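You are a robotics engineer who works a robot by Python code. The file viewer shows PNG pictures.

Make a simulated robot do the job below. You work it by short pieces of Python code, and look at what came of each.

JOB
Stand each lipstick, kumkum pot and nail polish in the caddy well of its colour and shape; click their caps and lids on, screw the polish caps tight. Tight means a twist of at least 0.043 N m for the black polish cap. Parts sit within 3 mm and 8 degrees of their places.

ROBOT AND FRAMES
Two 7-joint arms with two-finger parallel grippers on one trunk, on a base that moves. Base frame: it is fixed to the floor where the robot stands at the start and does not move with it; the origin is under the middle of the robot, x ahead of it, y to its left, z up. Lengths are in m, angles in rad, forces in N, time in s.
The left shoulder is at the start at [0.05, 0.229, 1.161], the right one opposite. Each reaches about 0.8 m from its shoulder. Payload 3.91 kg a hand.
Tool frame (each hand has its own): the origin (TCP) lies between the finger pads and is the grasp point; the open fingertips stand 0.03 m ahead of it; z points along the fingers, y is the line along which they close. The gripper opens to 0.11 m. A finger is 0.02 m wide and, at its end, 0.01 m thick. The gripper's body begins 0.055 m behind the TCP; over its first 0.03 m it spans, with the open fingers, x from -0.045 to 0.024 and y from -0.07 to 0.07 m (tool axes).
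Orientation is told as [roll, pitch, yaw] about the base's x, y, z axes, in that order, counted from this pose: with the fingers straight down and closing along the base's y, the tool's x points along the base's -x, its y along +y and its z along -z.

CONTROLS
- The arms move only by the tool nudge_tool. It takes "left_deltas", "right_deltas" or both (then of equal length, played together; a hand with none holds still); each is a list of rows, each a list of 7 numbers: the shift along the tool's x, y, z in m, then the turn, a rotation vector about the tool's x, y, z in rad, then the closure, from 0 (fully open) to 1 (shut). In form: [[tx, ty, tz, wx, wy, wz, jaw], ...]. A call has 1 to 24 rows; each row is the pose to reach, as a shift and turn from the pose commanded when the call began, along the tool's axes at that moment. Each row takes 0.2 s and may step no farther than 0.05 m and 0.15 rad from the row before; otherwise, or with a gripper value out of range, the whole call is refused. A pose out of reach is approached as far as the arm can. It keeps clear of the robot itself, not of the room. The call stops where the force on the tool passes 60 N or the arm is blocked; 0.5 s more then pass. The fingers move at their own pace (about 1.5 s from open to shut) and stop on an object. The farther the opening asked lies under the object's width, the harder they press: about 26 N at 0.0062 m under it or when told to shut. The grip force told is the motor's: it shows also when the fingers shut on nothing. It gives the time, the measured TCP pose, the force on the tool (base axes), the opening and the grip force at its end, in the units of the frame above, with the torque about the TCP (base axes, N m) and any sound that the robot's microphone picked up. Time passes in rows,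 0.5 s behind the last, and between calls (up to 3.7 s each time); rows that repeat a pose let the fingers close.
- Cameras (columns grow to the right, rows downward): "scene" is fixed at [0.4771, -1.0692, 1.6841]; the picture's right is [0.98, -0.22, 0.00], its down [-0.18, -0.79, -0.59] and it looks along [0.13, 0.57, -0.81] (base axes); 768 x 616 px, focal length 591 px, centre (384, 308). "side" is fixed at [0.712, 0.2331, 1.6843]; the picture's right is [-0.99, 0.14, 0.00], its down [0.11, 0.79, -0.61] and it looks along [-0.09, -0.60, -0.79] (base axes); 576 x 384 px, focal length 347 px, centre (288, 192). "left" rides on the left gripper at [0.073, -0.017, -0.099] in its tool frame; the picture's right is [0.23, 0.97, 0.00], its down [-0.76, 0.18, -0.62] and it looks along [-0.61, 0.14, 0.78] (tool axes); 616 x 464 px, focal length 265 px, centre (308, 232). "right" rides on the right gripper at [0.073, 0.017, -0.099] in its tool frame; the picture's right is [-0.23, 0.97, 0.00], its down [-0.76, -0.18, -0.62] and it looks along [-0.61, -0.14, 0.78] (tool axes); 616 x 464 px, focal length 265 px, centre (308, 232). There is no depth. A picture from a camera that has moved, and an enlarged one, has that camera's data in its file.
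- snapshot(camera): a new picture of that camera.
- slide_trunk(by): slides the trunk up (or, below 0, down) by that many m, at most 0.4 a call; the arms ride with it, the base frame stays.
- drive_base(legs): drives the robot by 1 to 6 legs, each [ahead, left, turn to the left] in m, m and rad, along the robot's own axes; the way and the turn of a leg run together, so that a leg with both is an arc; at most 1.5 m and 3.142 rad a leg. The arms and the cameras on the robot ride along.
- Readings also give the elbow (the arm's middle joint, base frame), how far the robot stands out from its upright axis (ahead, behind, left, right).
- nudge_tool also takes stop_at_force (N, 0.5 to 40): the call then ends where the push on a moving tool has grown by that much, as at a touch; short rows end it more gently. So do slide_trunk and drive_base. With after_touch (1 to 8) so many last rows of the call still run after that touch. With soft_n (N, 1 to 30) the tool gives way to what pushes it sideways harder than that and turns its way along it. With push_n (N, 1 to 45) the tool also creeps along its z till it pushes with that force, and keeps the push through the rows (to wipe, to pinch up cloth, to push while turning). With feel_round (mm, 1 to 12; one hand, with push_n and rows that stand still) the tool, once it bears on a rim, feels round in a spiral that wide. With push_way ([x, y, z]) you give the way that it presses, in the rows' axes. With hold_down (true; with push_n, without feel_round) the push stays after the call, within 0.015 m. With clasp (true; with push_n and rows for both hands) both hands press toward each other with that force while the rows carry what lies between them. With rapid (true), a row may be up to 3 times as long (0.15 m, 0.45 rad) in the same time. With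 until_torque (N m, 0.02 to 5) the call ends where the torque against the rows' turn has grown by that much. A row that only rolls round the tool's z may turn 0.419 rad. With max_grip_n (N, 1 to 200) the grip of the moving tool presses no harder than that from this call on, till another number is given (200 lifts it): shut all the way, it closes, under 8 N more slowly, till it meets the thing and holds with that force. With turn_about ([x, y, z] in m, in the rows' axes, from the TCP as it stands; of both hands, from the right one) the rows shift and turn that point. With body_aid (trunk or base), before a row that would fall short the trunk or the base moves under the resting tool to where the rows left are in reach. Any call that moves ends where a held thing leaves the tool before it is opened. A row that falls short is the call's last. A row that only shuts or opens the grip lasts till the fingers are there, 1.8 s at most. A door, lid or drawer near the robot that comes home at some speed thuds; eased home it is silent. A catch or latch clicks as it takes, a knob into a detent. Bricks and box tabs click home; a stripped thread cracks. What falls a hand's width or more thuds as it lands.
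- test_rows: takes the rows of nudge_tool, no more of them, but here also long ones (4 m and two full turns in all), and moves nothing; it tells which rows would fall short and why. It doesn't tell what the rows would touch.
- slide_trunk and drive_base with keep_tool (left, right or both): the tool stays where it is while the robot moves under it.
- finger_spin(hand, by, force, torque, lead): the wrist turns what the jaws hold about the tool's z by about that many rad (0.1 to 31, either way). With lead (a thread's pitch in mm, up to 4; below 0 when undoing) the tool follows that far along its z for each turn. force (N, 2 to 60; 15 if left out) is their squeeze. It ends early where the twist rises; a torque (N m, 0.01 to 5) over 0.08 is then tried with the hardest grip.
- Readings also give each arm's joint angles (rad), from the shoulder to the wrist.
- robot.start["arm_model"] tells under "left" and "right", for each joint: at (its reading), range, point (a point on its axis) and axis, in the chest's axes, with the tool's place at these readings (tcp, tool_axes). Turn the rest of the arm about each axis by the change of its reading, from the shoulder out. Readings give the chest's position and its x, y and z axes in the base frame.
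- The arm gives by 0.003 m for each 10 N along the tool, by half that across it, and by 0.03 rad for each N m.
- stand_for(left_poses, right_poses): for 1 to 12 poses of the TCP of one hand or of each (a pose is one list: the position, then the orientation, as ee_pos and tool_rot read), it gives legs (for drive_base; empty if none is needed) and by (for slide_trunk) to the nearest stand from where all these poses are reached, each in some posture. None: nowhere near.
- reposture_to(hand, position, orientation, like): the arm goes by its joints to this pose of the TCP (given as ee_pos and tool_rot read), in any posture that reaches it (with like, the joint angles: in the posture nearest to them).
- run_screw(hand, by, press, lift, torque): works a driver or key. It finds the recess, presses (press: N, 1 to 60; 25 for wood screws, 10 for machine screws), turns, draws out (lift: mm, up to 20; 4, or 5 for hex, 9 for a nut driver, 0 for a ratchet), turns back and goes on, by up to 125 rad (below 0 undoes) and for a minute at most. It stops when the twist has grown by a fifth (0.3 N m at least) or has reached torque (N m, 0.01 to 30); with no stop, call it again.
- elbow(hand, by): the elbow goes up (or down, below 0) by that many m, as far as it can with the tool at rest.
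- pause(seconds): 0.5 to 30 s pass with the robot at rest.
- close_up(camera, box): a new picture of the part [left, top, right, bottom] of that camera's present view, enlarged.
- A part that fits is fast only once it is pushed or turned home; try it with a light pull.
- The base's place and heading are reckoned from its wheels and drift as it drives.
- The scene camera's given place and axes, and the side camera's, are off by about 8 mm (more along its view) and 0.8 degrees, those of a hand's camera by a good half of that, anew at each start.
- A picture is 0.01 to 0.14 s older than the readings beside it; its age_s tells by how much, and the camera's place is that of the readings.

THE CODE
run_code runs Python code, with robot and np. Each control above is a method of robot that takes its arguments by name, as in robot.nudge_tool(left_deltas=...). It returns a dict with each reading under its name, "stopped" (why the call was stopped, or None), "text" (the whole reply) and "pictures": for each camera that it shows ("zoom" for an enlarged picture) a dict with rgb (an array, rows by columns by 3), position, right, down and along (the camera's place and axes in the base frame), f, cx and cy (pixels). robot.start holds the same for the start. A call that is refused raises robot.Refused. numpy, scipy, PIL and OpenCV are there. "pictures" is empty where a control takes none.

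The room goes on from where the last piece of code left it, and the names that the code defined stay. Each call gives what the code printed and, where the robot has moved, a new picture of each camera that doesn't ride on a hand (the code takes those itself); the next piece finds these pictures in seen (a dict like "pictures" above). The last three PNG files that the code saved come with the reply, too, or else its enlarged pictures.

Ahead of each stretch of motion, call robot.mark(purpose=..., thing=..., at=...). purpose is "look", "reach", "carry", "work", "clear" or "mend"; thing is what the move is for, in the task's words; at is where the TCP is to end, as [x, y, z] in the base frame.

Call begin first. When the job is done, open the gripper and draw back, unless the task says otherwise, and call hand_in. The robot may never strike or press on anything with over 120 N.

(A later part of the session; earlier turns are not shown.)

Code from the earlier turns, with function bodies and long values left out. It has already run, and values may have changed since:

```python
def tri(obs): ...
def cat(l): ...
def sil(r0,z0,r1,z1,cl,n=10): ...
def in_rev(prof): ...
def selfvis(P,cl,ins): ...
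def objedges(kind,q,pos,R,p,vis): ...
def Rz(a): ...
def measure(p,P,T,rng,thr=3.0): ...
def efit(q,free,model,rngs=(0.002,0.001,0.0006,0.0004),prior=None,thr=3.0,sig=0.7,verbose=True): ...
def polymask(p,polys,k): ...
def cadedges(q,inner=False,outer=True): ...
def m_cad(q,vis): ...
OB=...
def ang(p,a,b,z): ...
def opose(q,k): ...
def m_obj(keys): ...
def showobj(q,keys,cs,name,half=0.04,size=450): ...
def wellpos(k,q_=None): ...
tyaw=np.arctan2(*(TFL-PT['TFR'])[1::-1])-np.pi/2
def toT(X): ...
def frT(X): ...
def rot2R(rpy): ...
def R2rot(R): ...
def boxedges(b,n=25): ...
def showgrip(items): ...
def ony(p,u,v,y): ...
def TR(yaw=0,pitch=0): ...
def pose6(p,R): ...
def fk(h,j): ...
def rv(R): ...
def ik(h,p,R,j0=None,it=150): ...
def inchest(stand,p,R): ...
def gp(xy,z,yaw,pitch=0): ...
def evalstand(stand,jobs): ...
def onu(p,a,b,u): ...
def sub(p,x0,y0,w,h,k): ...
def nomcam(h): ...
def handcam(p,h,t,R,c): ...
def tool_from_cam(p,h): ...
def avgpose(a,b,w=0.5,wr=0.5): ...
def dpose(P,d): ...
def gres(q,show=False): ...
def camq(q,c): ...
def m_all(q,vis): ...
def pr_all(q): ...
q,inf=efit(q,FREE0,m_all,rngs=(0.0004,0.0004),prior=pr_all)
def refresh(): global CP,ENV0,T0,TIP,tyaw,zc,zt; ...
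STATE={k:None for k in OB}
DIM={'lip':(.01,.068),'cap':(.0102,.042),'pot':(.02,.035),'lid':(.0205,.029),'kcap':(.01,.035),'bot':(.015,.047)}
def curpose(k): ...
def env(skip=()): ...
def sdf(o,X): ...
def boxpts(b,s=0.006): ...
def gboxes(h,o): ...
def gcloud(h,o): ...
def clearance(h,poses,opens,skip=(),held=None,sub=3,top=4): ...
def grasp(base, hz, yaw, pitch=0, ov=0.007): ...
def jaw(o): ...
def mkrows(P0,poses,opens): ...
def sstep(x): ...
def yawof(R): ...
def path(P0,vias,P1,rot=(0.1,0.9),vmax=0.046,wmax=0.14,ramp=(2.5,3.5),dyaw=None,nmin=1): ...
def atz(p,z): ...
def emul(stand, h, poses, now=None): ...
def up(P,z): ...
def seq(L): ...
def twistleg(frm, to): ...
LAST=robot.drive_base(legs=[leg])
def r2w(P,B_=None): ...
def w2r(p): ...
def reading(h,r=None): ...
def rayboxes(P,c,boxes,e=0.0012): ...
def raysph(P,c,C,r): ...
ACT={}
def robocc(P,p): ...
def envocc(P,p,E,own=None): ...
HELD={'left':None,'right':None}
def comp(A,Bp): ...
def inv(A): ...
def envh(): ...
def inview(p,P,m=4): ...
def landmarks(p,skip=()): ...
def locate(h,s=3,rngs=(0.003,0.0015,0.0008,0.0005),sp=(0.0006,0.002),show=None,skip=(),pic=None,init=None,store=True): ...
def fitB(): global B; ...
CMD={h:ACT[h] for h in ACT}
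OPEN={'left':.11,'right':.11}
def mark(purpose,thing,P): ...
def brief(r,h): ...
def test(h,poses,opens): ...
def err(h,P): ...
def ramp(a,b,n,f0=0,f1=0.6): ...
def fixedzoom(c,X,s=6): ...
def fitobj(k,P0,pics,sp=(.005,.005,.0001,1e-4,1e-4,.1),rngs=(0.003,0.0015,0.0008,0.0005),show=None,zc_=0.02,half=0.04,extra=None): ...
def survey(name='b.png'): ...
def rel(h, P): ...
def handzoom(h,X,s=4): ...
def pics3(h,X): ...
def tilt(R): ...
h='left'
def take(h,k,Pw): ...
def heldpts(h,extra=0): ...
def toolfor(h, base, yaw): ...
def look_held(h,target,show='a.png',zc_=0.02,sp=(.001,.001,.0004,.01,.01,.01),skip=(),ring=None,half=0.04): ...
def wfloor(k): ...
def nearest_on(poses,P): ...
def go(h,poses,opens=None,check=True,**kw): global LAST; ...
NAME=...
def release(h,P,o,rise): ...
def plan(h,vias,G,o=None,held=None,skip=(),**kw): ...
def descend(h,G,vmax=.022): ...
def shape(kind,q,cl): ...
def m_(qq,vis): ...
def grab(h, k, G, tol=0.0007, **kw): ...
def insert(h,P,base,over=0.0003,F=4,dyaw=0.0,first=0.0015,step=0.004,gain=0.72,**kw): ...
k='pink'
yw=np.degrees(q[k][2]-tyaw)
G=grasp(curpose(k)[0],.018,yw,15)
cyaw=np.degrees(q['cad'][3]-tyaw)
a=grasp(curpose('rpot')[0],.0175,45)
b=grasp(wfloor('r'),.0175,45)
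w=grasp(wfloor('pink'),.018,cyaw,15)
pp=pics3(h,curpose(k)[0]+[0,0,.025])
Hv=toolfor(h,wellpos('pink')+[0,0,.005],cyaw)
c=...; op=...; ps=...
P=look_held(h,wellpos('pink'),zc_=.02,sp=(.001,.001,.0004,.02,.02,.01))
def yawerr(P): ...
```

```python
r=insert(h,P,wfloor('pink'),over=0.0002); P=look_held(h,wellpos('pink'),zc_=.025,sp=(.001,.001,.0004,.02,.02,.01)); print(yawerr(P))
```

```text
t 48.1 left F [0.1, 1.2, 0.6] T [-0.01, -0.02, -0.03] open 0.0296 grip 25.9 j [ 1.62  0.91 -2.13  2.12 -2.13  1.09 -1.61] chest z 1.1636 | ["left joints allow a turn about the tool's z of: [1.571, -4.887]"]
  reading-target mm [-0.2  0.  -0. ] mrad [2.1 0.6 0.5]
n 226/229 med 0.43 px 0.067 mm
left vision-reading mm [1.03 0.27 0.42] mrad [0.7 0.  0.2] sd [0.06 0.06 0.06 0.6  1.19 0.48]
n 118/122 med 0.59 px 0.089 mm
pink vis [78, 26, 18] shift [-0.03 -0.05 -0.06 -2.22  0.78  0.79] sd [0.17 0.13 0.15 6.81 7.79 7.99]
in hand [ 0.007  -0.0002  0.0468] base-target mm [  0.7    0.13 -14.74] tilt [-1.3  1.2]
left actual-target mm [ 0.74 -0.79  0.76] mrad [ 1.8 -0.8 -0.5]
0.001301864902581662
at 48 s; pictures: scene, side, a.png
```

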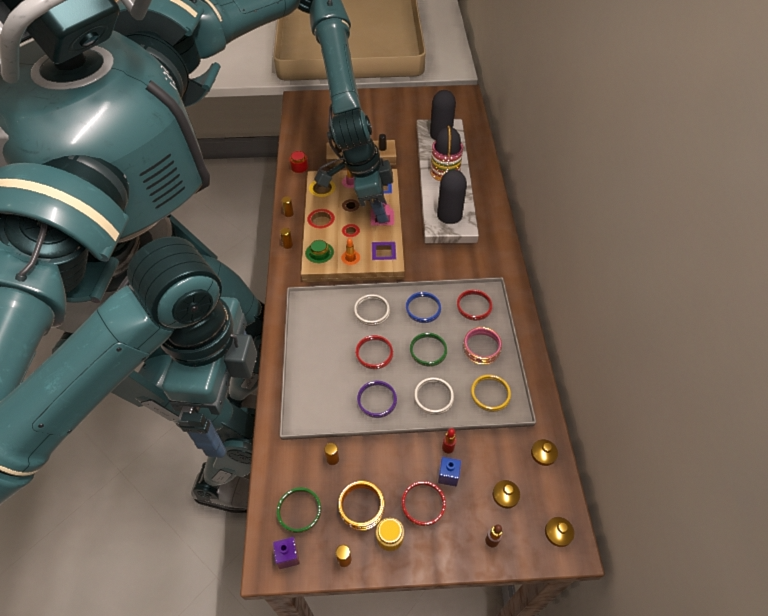

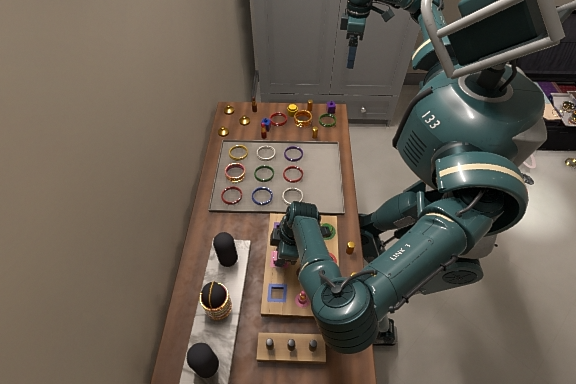

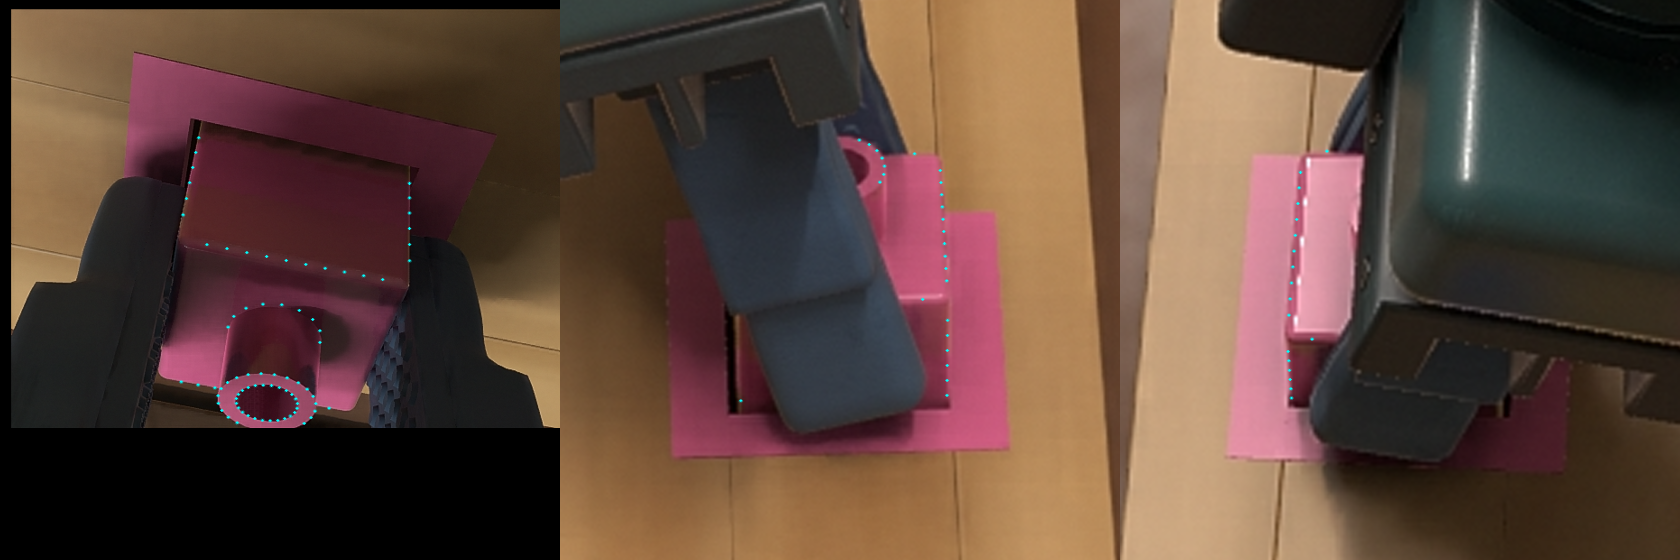

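```python
release(h,(atz(P[0],wfloor('pink')[2]),Rz(np.arctan2(P[1][1,0],P[1][0,0]))),.056,.10)
def emul2(stand,h,poses,park):
    r=LAST; Rc=np.array(r['chest axes']).T; pc=np.array(r['chest position']); o='left' if h=='right' else 'right'
    def cv(P): p,R=inchest(stand,*P); return pc+Rc@p,Rc@R
    return robot.test_rows(**{h+'_deltas':mkrows(reading(h),[cv(P) for P in poses],.04),o+'_deltas':mkrows(reading(o),[cv(park)]*len(poses),.05)})['text']
standB=(-0.205,0.52,0.45,1.163)
LP=(frT([0.03,1.06,0.95]),TR(np.radians(60))); RP=(frT([0.24,0.3,0.97]),TR(np.radians(-20)))
def seq2(L):
    S=[]
    for k_,w,yw,pt,yw2 in L:
        a=grasp(curpose(k_)[0],.017,yw,pt); b=grasp(wfloor(w),.017 if OB[k_] in('pot','lip','bot') else .045,yw2,pt); m=(frT([.25,.37,.93]),TR(np.radians((yw+yw2)/2),np.radians(pt))); m0=(frT([max(.2,toT(a[0])[0]*.7+.07),.2,.93]),a[1])
        S+=[m,m0,up(a,.06),a,up(a,.06),m0,m,up(b,.08),b,up(b,.08)]
    return S
for L in ([('ypot','y',-48,0,-30),('lr','lr',-90,0,-45)],[('blue','blue',-104,0,-91),('lb','lb',-60,0,-45)],[('purp','pur',-79,0,-91),('blue','blue',-14,0,-1)],[('lid1','y',-20,6,0),('lid3','g',-25,6,0)],[('capC','lo',-60,0,-30),('capD','lr',-60,0,-30)]):
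    print(L);print(emul2(standB,'right',seq2(L),LP))
for L in ([('rpot','r',30,0,45),('capA','lb',45,0,45),('capB','lp',45,0,45)],[('k3','pur',90,0,0),('k2','pink',90,0,0),('k1','blue',90,0,0)]):
    print(L);print(emul2(standB,'left',seq(L),RP))
pc=r2w((np.array(LAST['chest position']),np.array(LAST['chest axes']).T)); cur=np.r_[pc[0][:2],np.arctan2(pc[1][1,0],pc[1][0,0])]
pb=frT([standB[0],standB[1],0]); leg=twistleg(cur,(pb[0],pb[1],tyaw+standB[2])); print(toT(pc[0]),leg)
sw=[]
for f in np.linspace(0,1,12):
    Rf=Rz(leg[2]*f); c0=np.r_[cur[:2],0]; sw.append((c0+(pb-c0)*f+Rf@(CMD[h][0]-c0),Rf@CMD[h][1]))
print(toT(sw[-1][0]),clearance(h,sw,.056))
```

```text
t 50.1 left F [0.5, 0.6, -1.0] T [0.02, -0.02, -0.02] open 0.0562 grip 0.1 j [ 1.86  0.99 -2.04  2.23 -1.85  1.25 -1.72] chest z 1.1627 | ["left joints allow a turn about the tool's z of: [1.222, -4.712]"]
  reading-target mm [-1.7  0.7  1.2] mrad [0.3 1.  0. ]
[('ypot', 'y', -48, 0, -30), ('lr', 'lr', -90, 0, -45)]
every row is in reach
[('blue', 'blue', -104, 0, -91), ('lb', 'lb', -60, 0, -45)]
every row is in reach
[('purp', 'pur', -79, 0, -91), ('blue', 'blue', -14, 0, -1)]
every row is in reach
[('lid1', 'y', -20, 6, 0), ('lid3', 'g', -25, 6, 0)]
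every row is in reach
[('capC', 'lo', -60, 0, -30), ('capD', 'lr', -60, 0, -30)]
every row is in reach
[('rpot', 'r', 30, 0, 45), ('capA', 'lb', 45, 0, 45), ('capB', 'lp', 45, 0, 45)]
every row is in reach
[('k3', 'pur', 90, 0, 0), ('k2', 'pink', 90, 0, 0), ('k1', 'blue', 90, 0, 0)]
every row is in reach
[-0.201   0.5509  1.1633] [-0.008664336913688394, -0.030452001511158126, 0.6001897603514954]
[0.0604 0.8931 0.9424] [(0.0497, 'lp', 'tip1', 4.7), (0.0706, 'pink', 'tip-1', 0.7), (0.082, 'k1', 'tip1', 8.0), (0.0947, 'rpot', 'tip1', 11.0)]
at 50 s; pictures: scene, side
```

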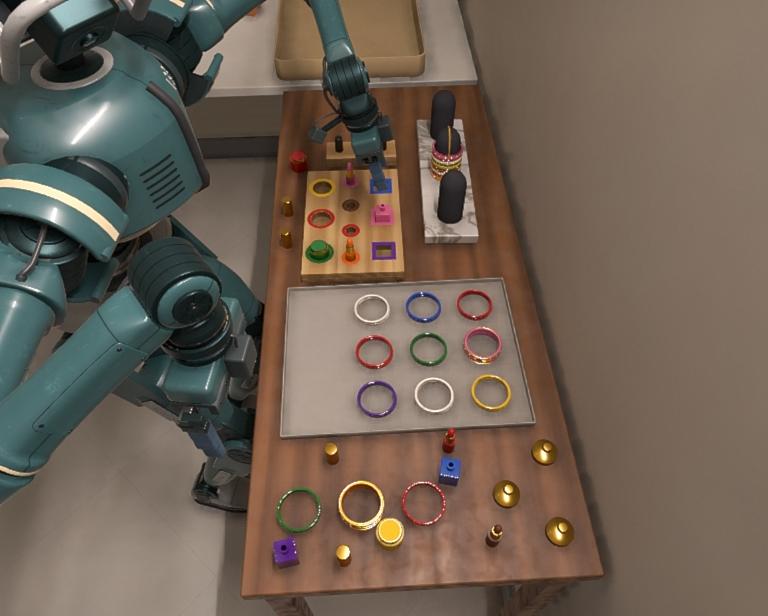

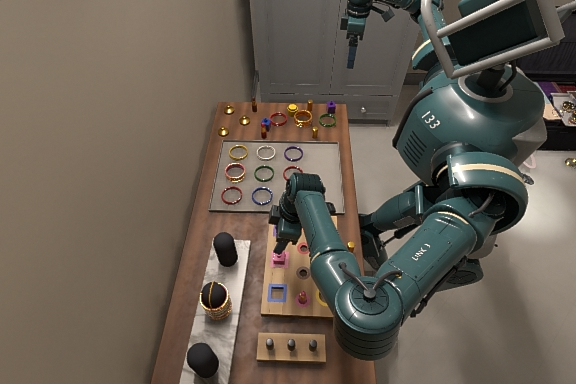

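```python
mark('reach',NAME['rpot'],sw[-1]); LAST=robot.drive_base(legs=[leg]); print(LAST['text'])
STAND='B'
for h in('left','right'): ACT[h]=r2w(reading(h))
locate('left',rngs=(0.005,0.004,0.003,0.002,0.001,0.0005),sp=(.01,.01),show='a.png')
locate('right',rngs=(0.005,0.004,0.003,0.002,0.001,0.0005),sp=(.01,.01),show='b.png')
```

```text
clock: 52.4
left_ee_pos: [0.5309, 0.0078, 0.9418]
left_tool_rot: [0.003, -0.264, 0.415]
left_ft_force: [0.0, -0.8, -0.9]
left_torque: [0.02, 0.0, -0.02]
left_opening: 0.0562
left_grasp_force: 0.1
left_joint angles: [1.862, 0.988, -2.042, 2.231, -1.852, 1.246, -1.719]
left_elbow: [0.2958, 0.2036, 1.2073]
right_ee_pos: [0.5893, -0.5871, 1.1043]
right_tool_rot: [0.0, 0.0, 0.281]
right_ft_force: [-0.5, 0.2, -0.3]
right_torque: [0.0, -0.01, -0.01]
right_opening: 0.1097
right_grasp_force: 0.0
right_joint angles: [1.093, 1.511, -0.565, 2.217, -1.257, 2.002, -2.381]
right_elbow: [0.4345, -0.8111, 1.1643]
trunk travel left (down, up): [-0.382, 0.121]
robot x, y, heading: [0.209, -0.3146, 0.278]
stands out: [0.431, 0.295, 0.544, 0.602]
chest position: [0.2079, -0.3169, 1.1612]
chest axes: [[0.9608, 0.2773, 0.0001], [-0.2773, 0.9608, -0.0001], [-0.0002, 0.0, 1.0]]
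n 458/464 med 0.24 px 0.063 mm
left vision-reading mm [ 1.83 -2.05  0.03] mrad [-2.1 -0.4 -5.8] sd [0.19 0.22 0.2  1.34 1.59 0.69]
n 1294/1324 med 0.19 px 0.092 mm
right vision-reading mm [-0.69 -0.36 -0.37] mrad [-0.8  0.8 -5.6] sd [0.25 0.23 0.09 0.46 0.82 0.18]
at 52 s; pictures: scene, side, a.png, b.png
```

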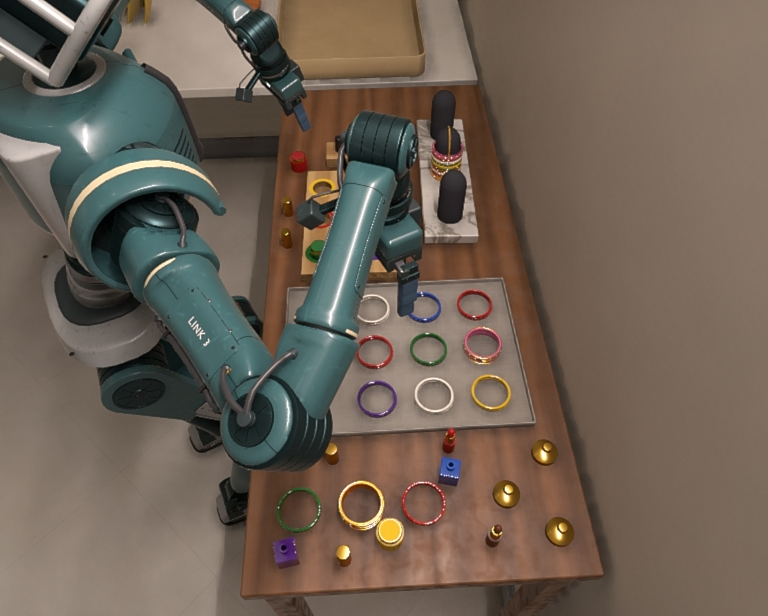

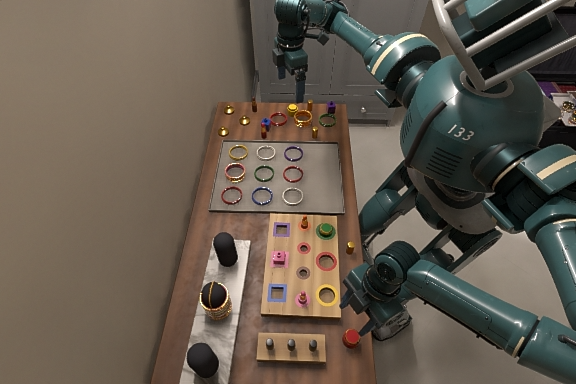

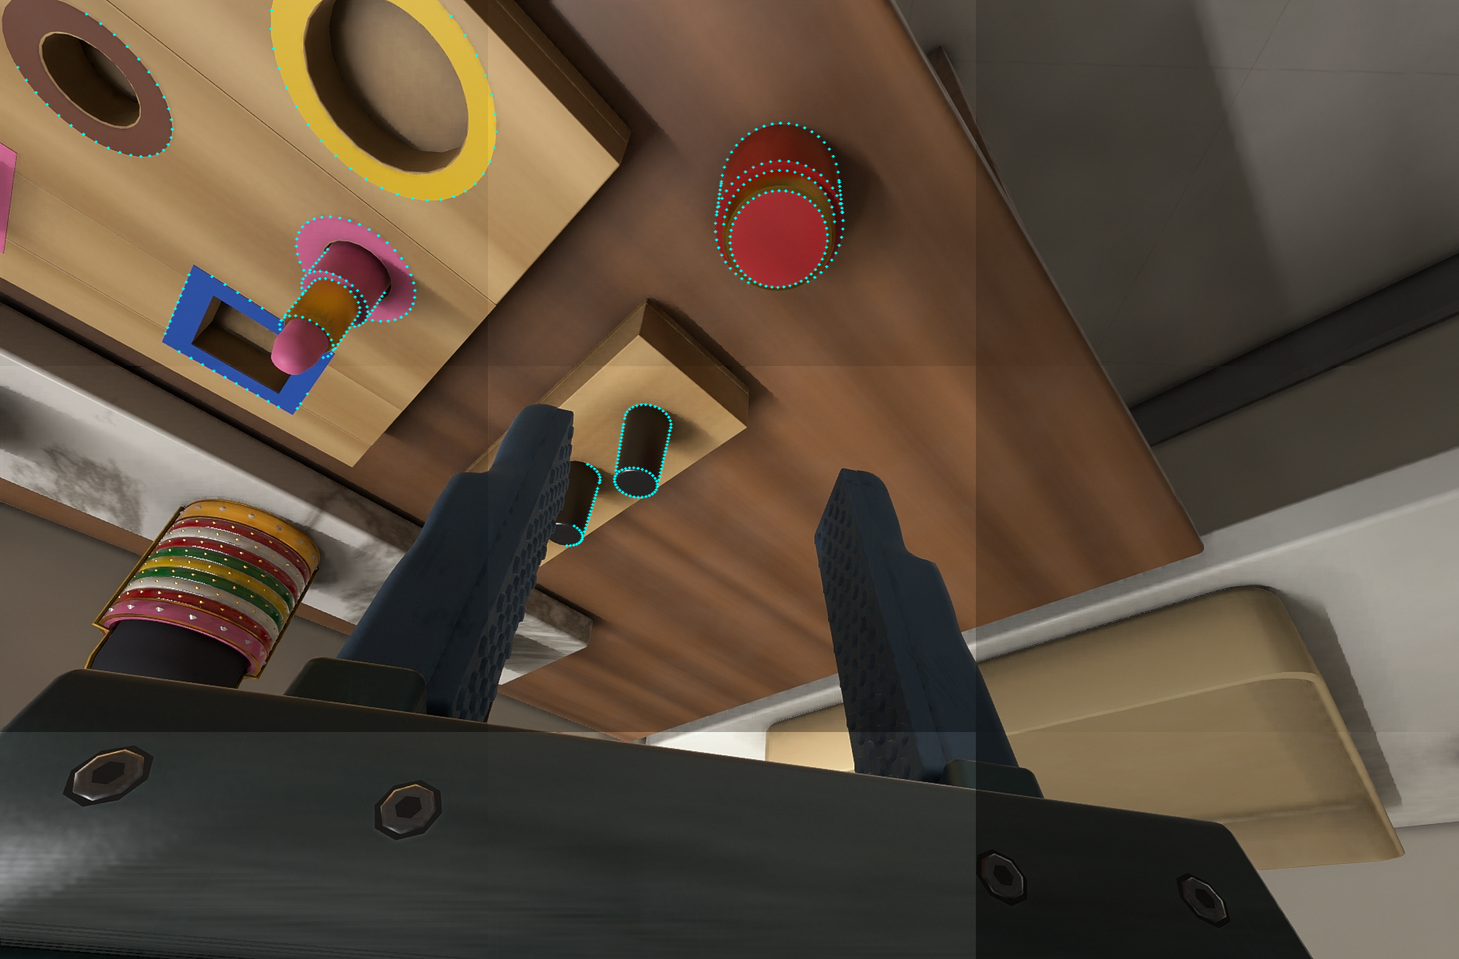

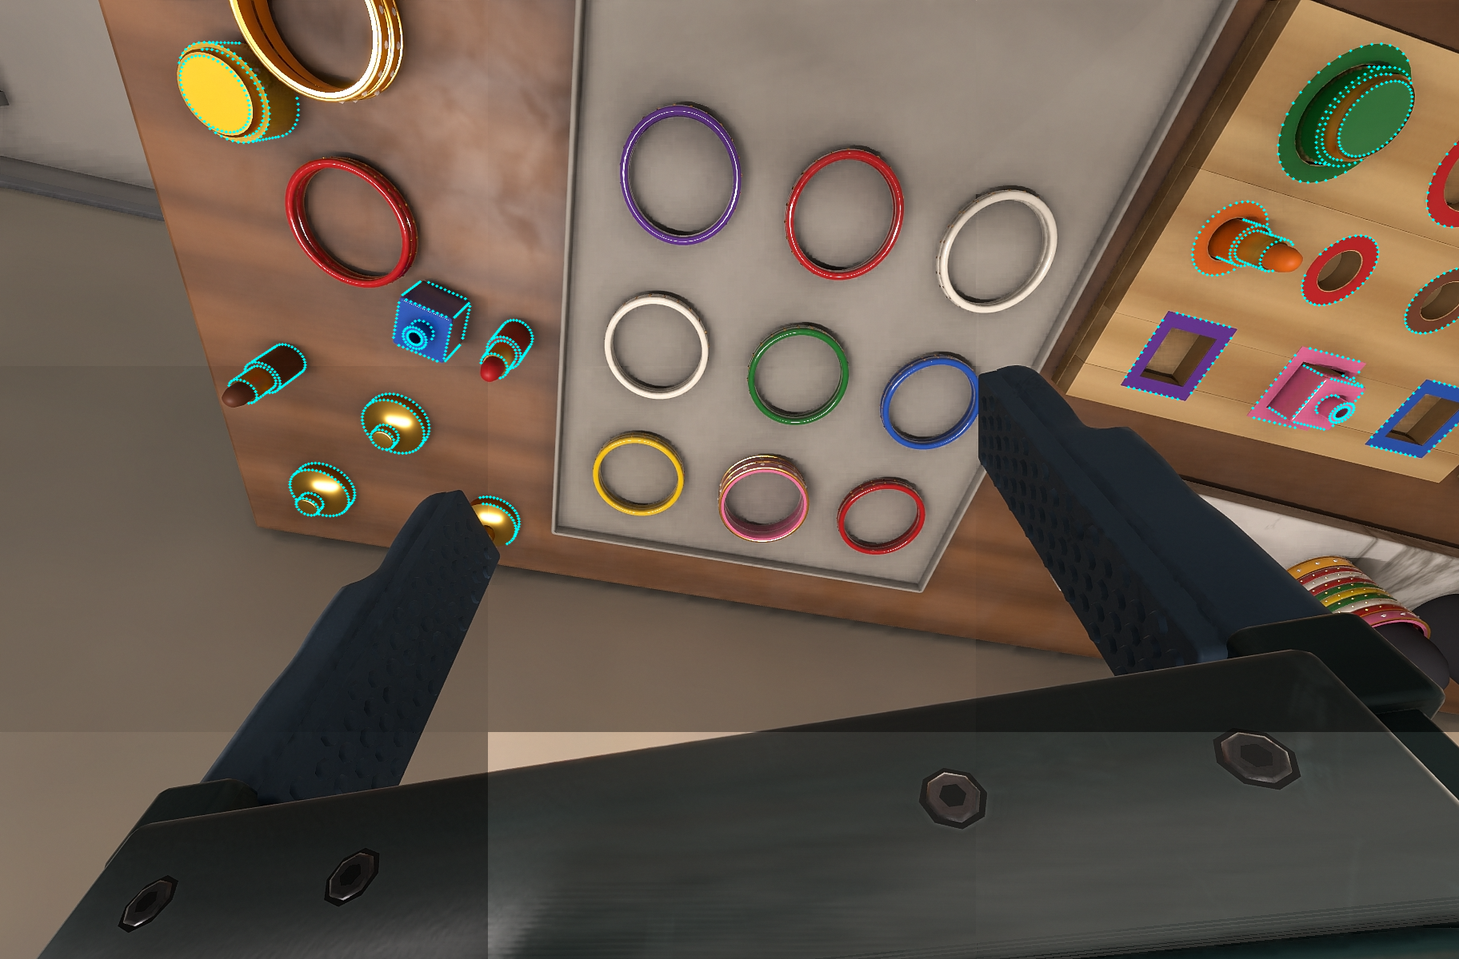

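```python
print(fitB())
for h in ACT: CMD[h]=ACT[h]
def fuse(h,w=0.35,wr=0.25): CMD[h]=avgpose(CMD[h],ACT[h],w,wr)
def look_grasp(h,k,G,zc_=.02,show='b.png'):
    locate(h); err(h,G); pp=pics3(h,curpose(k)[0]+[0,0,zc_])
    return fitobj(k,curpose(k),pp,sp=(.002,.002,.0001,.001,.001,.02),rngs=(.001,.0006,.0004),show=show,zc_=zc_)
h='left';k='rpot'; G=grasp(curpose(k)[0],.0178,45)
ps,op,c=plan(h,[atz(G[0],.90),atz(G[0],.87)],G,None,rot=(0,.6),vmax=.035,ramp=(1.5,4))
mark('reach',NAME[k],G); go(h,ps); Pn=look_grasp(h,k,G)
```

```text
[-0.0018  0.0005  0.0004 -0.      0.0002 -0.0064]
7 [(0.008, 'rpot', 'tip1', 7.0), (0.0115, 'caddy', 'tip-1', 5.7), (0.0178, 'table', 'tip1', 7.0), (0.0331, 'rack', 'tip-1', 7.0), (0.0635, 'k1', 'fing-1', 4.7)]
t 54.1 left F [-0.8, 0.1, 0.6] T [-0.02, 0.01, 0.01] open 0.0562 grip 0.0 j [ 1.61  0.89 -2.11  1.94 -1.74  1.09 -1.73] chest z 1.1611 | ["left joints allow a turn about the tool's z of: [1.222, -4.712]"]
  reading-target mm [-1.4  0.2 -0.7] mrad [-0.1  3.8 -1.2]
n 178/178 med 0.27 px 0.040 mm
left vision-reading mm [ 0.26 -0.9   0.04] mrad [-1.2  0.5  0.6] sd [0.07 0.08 0.14 1.53 1.43 0.86]
left actual-target mm [-0.81 -0.5  -0.09] mrad [-0.7  4.3 -0. ]
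n 258/264 med 0.24 px 0.047 mm
rpot vis [142, 90, 32] shift [-0.03 -0.04  0.03  0.08 -0.06 -0.  ] sd [0.05 0.06 0.08 0.97 0.97 0.1 ]
at 54 s; pictures: scene, side, b.png
```

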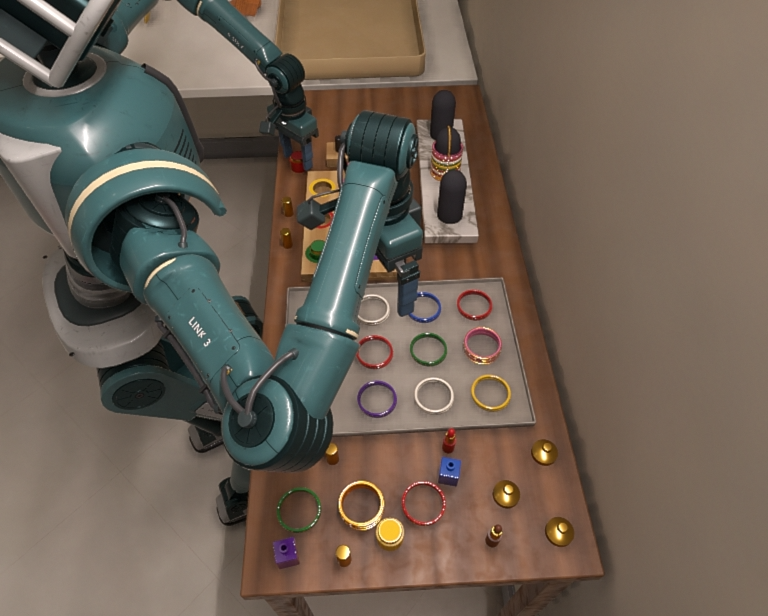

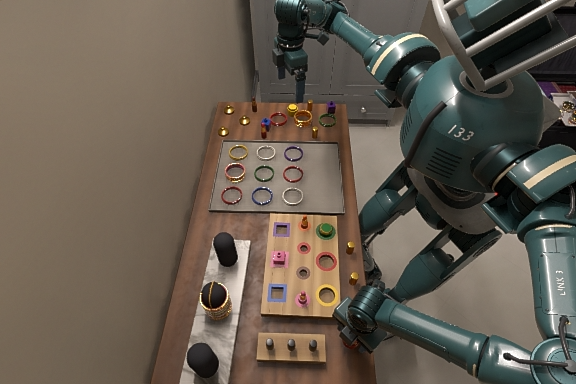

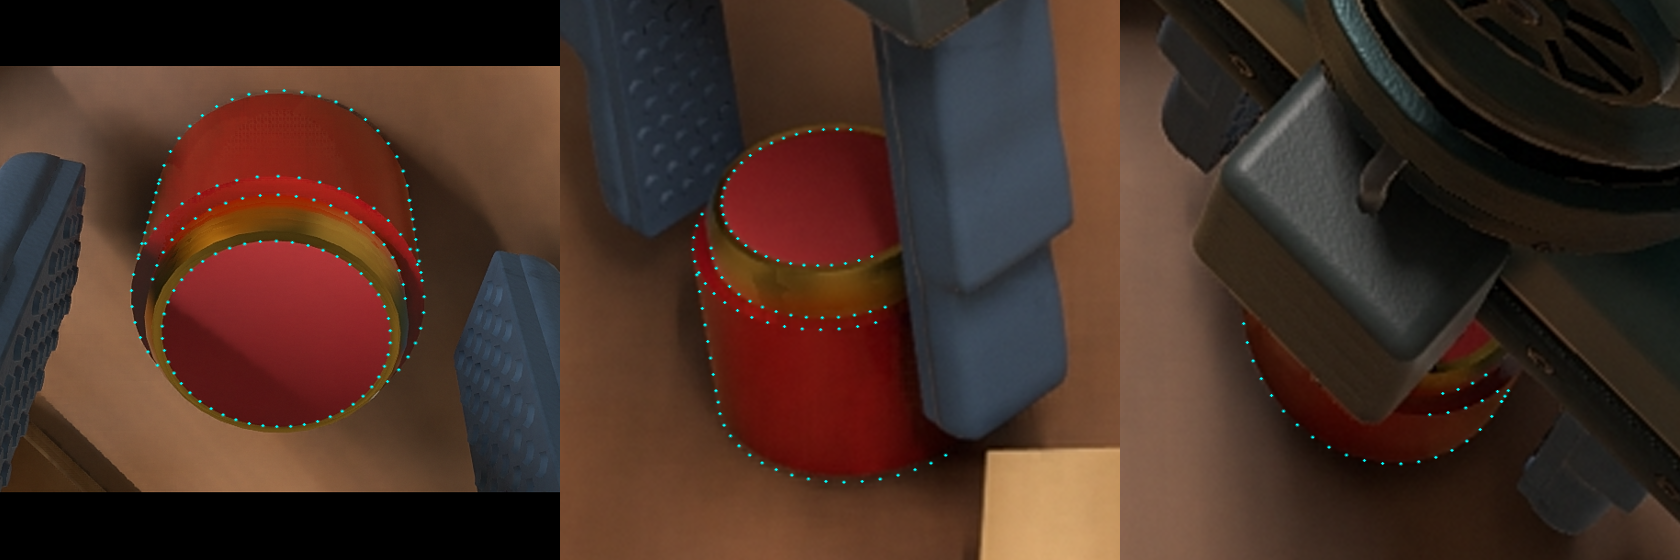

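```python
def grab(h,k,G,w=None,**kw):
    d=G[0]-ACT[h][0]; A=ACT[h]; w=w or (DIM[OB[k]][0]*2 if OB[k]!='lid' else .015)
    if np.any(np.abs(G[1].T@d)>[.0015,.0008,.001]):
        d=d*.85; Gc=(CMD[h][0]+d,CMD[h][1]); go(h,[Gc,Gc],[min(OPEN[h]-.0035,w+.009),0.0],**kw); A=(A[0]+d,A[1])
    else: go(h,[CMD[h]],0.0,**kw)
    ACT[h]=A; assert abs(LAST[h+'_opening']-(w-.0015))<.003 and LAST[h+'_grasp_force']>5
    take(h,k,curpose(k)); p,R=HELD[h][1]; p[1]=0; HELD[h]=(k,(p,R))
fuse(h); grab(h,k,G)
Hv=toolfor(h,wellpos('r')+[0,0,.005],30)
ps,op,c=plan(h,[atz(CMD[h][0],.87),atz(CMD[h][0],.92),atz(Hv[0],.92),atz(Hv[0],.885)],Hv,held=heldpts(h),skip=('table',),rot=(.15,.8),ramp=(3,5))
assert c[0][0]>.004 and c[1][0]>.012
mark('carry',NAME[k],toolfor(h,wfloor('r'),30)); go(h,ps); P=look_held(h,wellpos('r'))
```

```text
t 55.2 left F [-0.4, 0.2, -0.3] T [-0.01, 0.01, 0.01] open 0.0387 grip 26.1 j [ 1.61  0.89 -2.11  1.94 -1.74  1.09 -1.73] chest z 1.1611 | ["left joints allow a turn about the tool's z of: [1.222, -4.712]"]
  reading-target mm [-1.4  0.3 -0.8] mrad [ 0.1  2.7 -1.1]
12 [(0.005, 'caddy', 'held', 12.0), (0.0357, 'rack', 'fing-1', 0.0), (0.0435, 'gpot', 'tip-1', 12.0), (0.0441, 'capB', 'tip1', 12.0), (0.0539, 'capA', 'held', 10.3)]
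t 58.1 left F [0.7, 1.0, -1.1] T [0.01, -0.04, -0.03] open 0.0387 grip 26.0 j [ 1.61  0.33 -1.99  1.91 -1.67  1.18 -1.48] chest z 1.1629 | ["left joints allow a turn about the tool's z of: [1.396, -4.538]"]
  reading-target mm [-0.3  1.3 -0.7] mrad [-2.8  2.4  3.6]
n 474/484 med 0.27 px 0.050 mm
left vision-reading mm [-0.31 -1.    1.09] mrad [ 0.3 -0.2  0.6] sd [0.05 0.06 0.07 0.74 0.79 0.31]
n 193/193 med 0.25 px 0.043 mm
rpot vis [121, 0, 72] shift [ 0.33  0.15  0.28  3.14 -3.82  0.  ] sd [0.08 0.07 0.14 4.03 4.   0.1 ]
in hand [-0.0016  0.0001  0.0445] base-target mm [-0.02  0.13  5.73] tilt [-0.1 -2.1]
left actual-target mm [-0.34  0.05  0.45] mrad [-3.2  1.7  3.4]
at 58 s; pictures: scene, side, a.png
```

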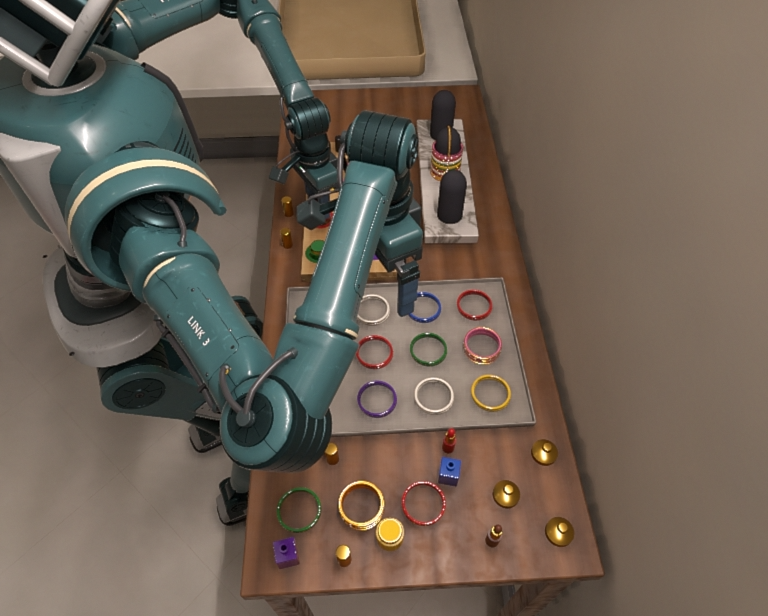

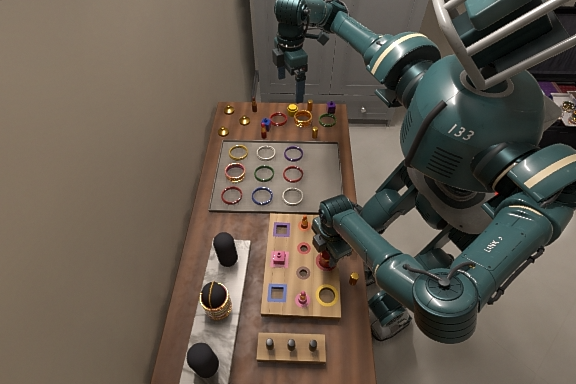

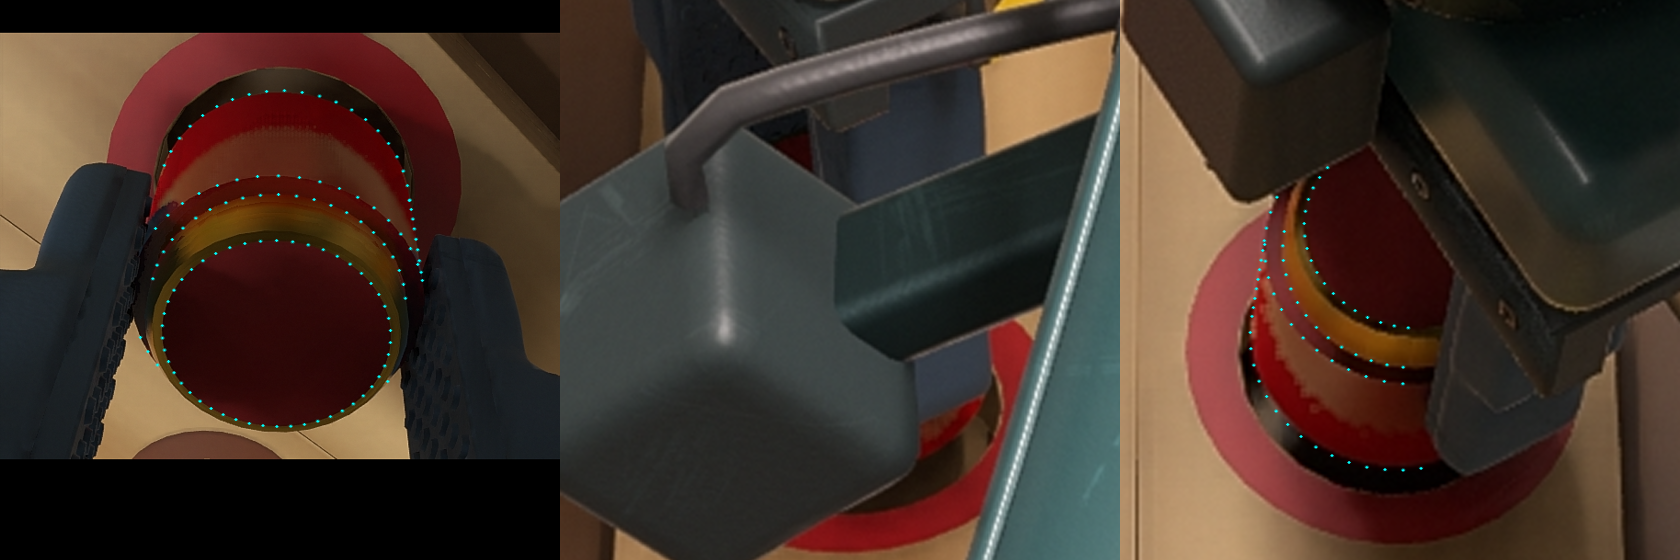

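```python
r=insert(h,P,wfloor('r'),over=0.0001); P=look_held(h,wellpos('r'))
```

```text
t 59.8 left F [1.0, -0.1, -0.3] T [-0.01, -0.01, 0.04] open 0.0387 grip 26.1 j [ 1.57  0.32 -2.01  1.88 -1.71  1.15 -1.48] chest z 1.1629 | ["left joints allow a turn about the tool's z of: [1.396, -4.538]"]
  reading-target mm [-0.1  1.5  0.4] mrad [-2.8  2.4  3.6]
n 380/383 med 0.28 px 0.047 mm
left vision-reading mm [-0.49 -0.91  0.32] mrad [ 0.5  0.3 -0.2] sd [0.04 0.05 0.06 0.81 0.77 0.4 ]
n 142/145 med 0.18 px 0.034 mm
rpot vis [96, 0, 49] shift [-0.05 -0.02  0.02 -0.41  2.53 -0.  ] sd [0.13 0.12 0.16 6.97 6.3  0.1 ]
in hand [-0.0015  0.0001  0.0444] base-target mm [  0.01   0.26 -14.66] tilt [-0.7  1.2]
left actual-target mm [-0.19  0.31  0.77] mrad [-3.5  2.5  3.6]
at 60 s; pictures: scene, side, a.png
```

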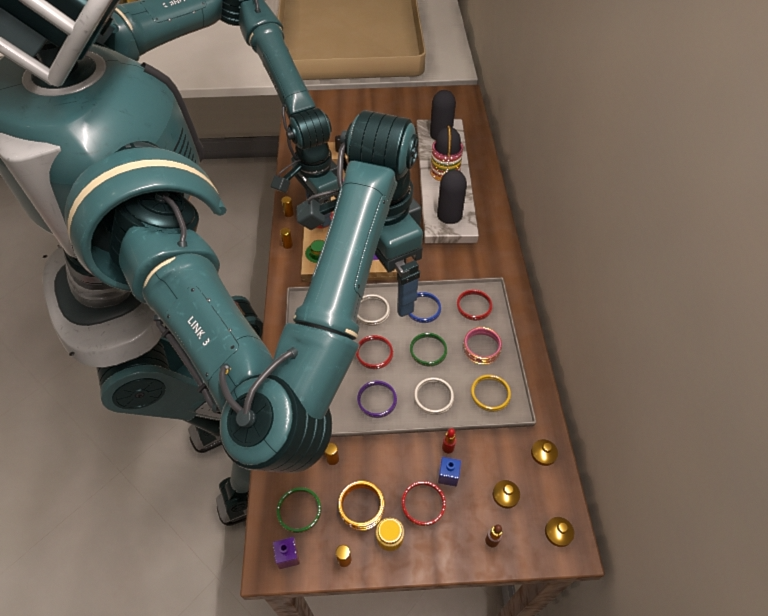

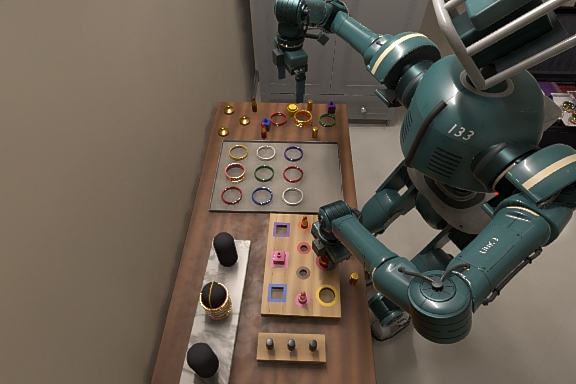

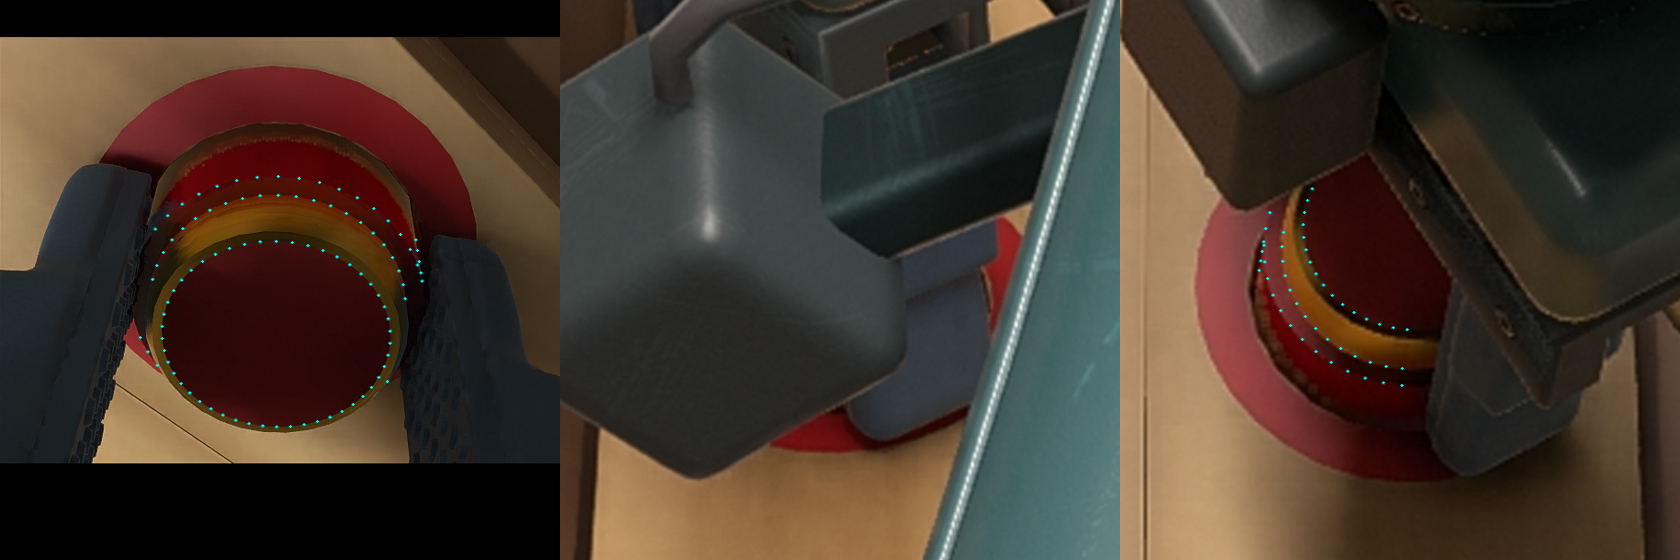

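```python
def release_to(h,P,o,vias,Gp,**kw):
    k=HELD[h][0]; STATE[k]=P; HELD[h]=None
    ps=[CMD[h]]+path(CMD[h],vias,Gp,**kw); c=clearance(h,ps,o); print(len(ps),c); assert c[0][0]>0.0005
    mark('clear',NAME[k],Gp); return go(h,ps,o)
LP=(frT([0.01,0.99,0.94]),TR(np.radians(40)))
release_to(h,(atz(P[0],wfloor('r')[2]),np.eye(3)),.052,[atz(CMD[h][0],.875),atz(CMD[h][0],.93)],LP,rot=(.2,.9),ramp=(2.5,2.5))
h='right';k='ypot'
for yw in(-70,-60,-50,-40):
    for hz in(.018,):
        G=grasp(curpose(k)[0],hz,yw); print(yw,clearance(h,[G],.054))
```

```text
12 [(0.0019, 'caddy', 'tip-1', 0.0), (0.0056, 'rpot', 'tip1', 0.0), (0.0288, 'table', 'tip-1', 0.0), (0.0337, 'gpot', 'fing-1', 0.0)]
t 63.0 left F [0.0, 0.5, -0.6] T [0.04, 0.01, -0.04] open 0.0522 grip 0.1 j [ 1.87  1.23 -2.03  2.   -1.55  1.36 -2.15] chest z 1.1621 | ["left joints allow a turn about the tool's z of: [0.873, -5.061]"]
  reading-target mm [ 0.   0.9 -0.1] mrad [-2.  -4.4 -1.9]
-70 [(0.0036, 'redb', 'tip1', 0.0), (0.007, 'ypot', 'tip1', 0.0), (0.0116, 'goldb', 'tip-1', 0.0), (0.018, 'table', 'tip1', 0.0)]
-60 [(0.0036, 'redb', 'tip1', 0.0), (0.007, 'ypot', 'tip1', 0.0), (0.0166, 'goldb', 'tip-1', 0.0), (0.018, 'table', 'tip1', 0.0)]
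-50 [(0.0036, 'redb', 'tip1', 0.0), (0.007, 'ypot', 'tip1', 0.0), (0.018, 'table', 'tip1', 0.0), (0.0185, 'capD', 'fing-1', 0.0)]
-40 [(0.0036, 'redb', 'tip1', 0.0), (0.007, 'ypot', 'tip1', 0.0), (0.018, 'table', 'tip1', 0.0), (0.0185, 'goldb', 'tip1', 0.0)]
at 63 s; pictures: scene, side
```

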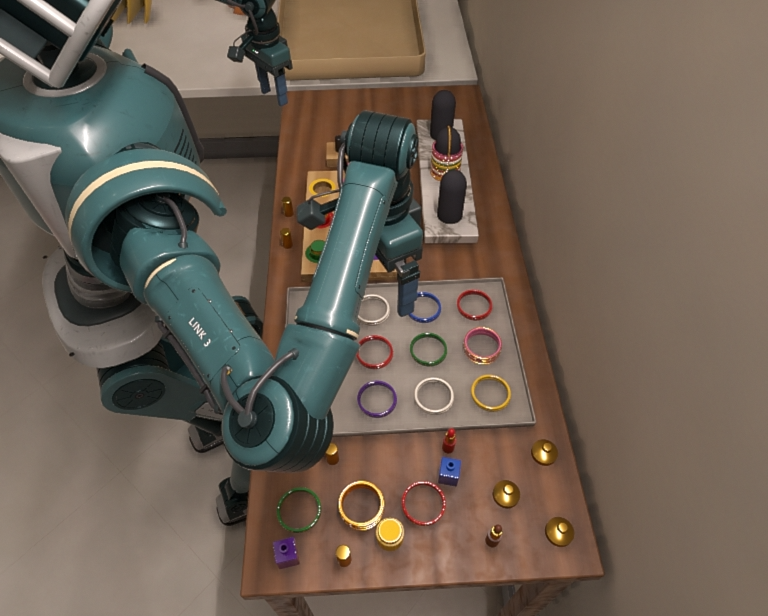

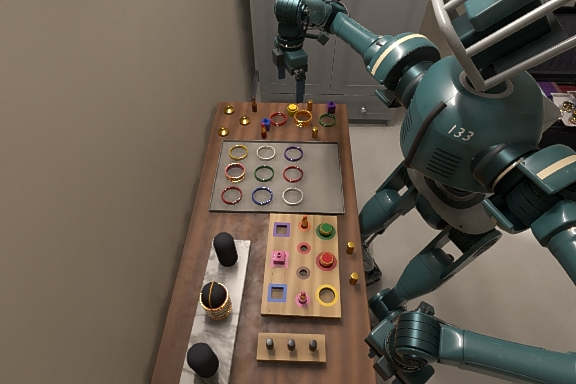

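```python
locate('right'); CMD['right']=ACT['right']
G=grasp(curpose(k)[0],.018,-48)
ps,op,c=plan(h,[frT([.25,.15,1.04]),atz(G[0],.95),atz(G[0],.88)],up(G,.0008),.056,rot=(0,.72),ramp=(2,6))
mark('reach',NAME[k],G); go(h,ps,op); Pn=look_grasp(h,k,G)
```

```text
n 1290/1322 med 0.19 px 0.092 mm
right vision-reading mm [ 0.12  0.8  -0.27] mrad [ 0.2  0.3 -0.4] sd [0.22 0.21 0.08 0.42 0.71 0.17]
16 [(0.0044, 'redb', 'tip1', 16.0), (0.008, 'ypot', 'tip1', 15.7), (0.0179, 'capD', 'fing-1', 15.0), (0.0188, 'table', 'tip1', 16.0), (0.023, 'goldb', 'tip1', 14.7)]
t 66.5 right F [-0.4, -0.7, -0.3] T [-0.01, 0.02, -0.02] open 0.0554 grip 0.0 j [ 0.96  1.97 -1.7   1.81 -1.49  0.84 -2.06] chest z 1.1623 | ["right joints allow a turn about the tool's z of: [5.061, -0.873]"]
  reading-target mm [-0.6 -0.8  0.5] mrad [-1.9  1.4  2. ]
n 367/372 med 0.54 px 0.093 mm
right vision-reading mm [ 0.16  0.58 -0.18] mrad [-1.2 -0.5  1.3] sd [0.04 0.06 0.06 1.3  0.47 0.4 ]
right actual-target mm [0.2  0.43 1.56] mrad [-4.4 -0.2  2.6]
n 250/257 med 0.43 px 0.114 mm
ypot vis [133, 31, 93] shift [-0.02 -0.03  0.04 -0.05 -0.03  0.  ] sd [0.05 0.06 0.08 0.98 0.97 0.1 ]
at 67 s; pictures: scene, side, b.png
```

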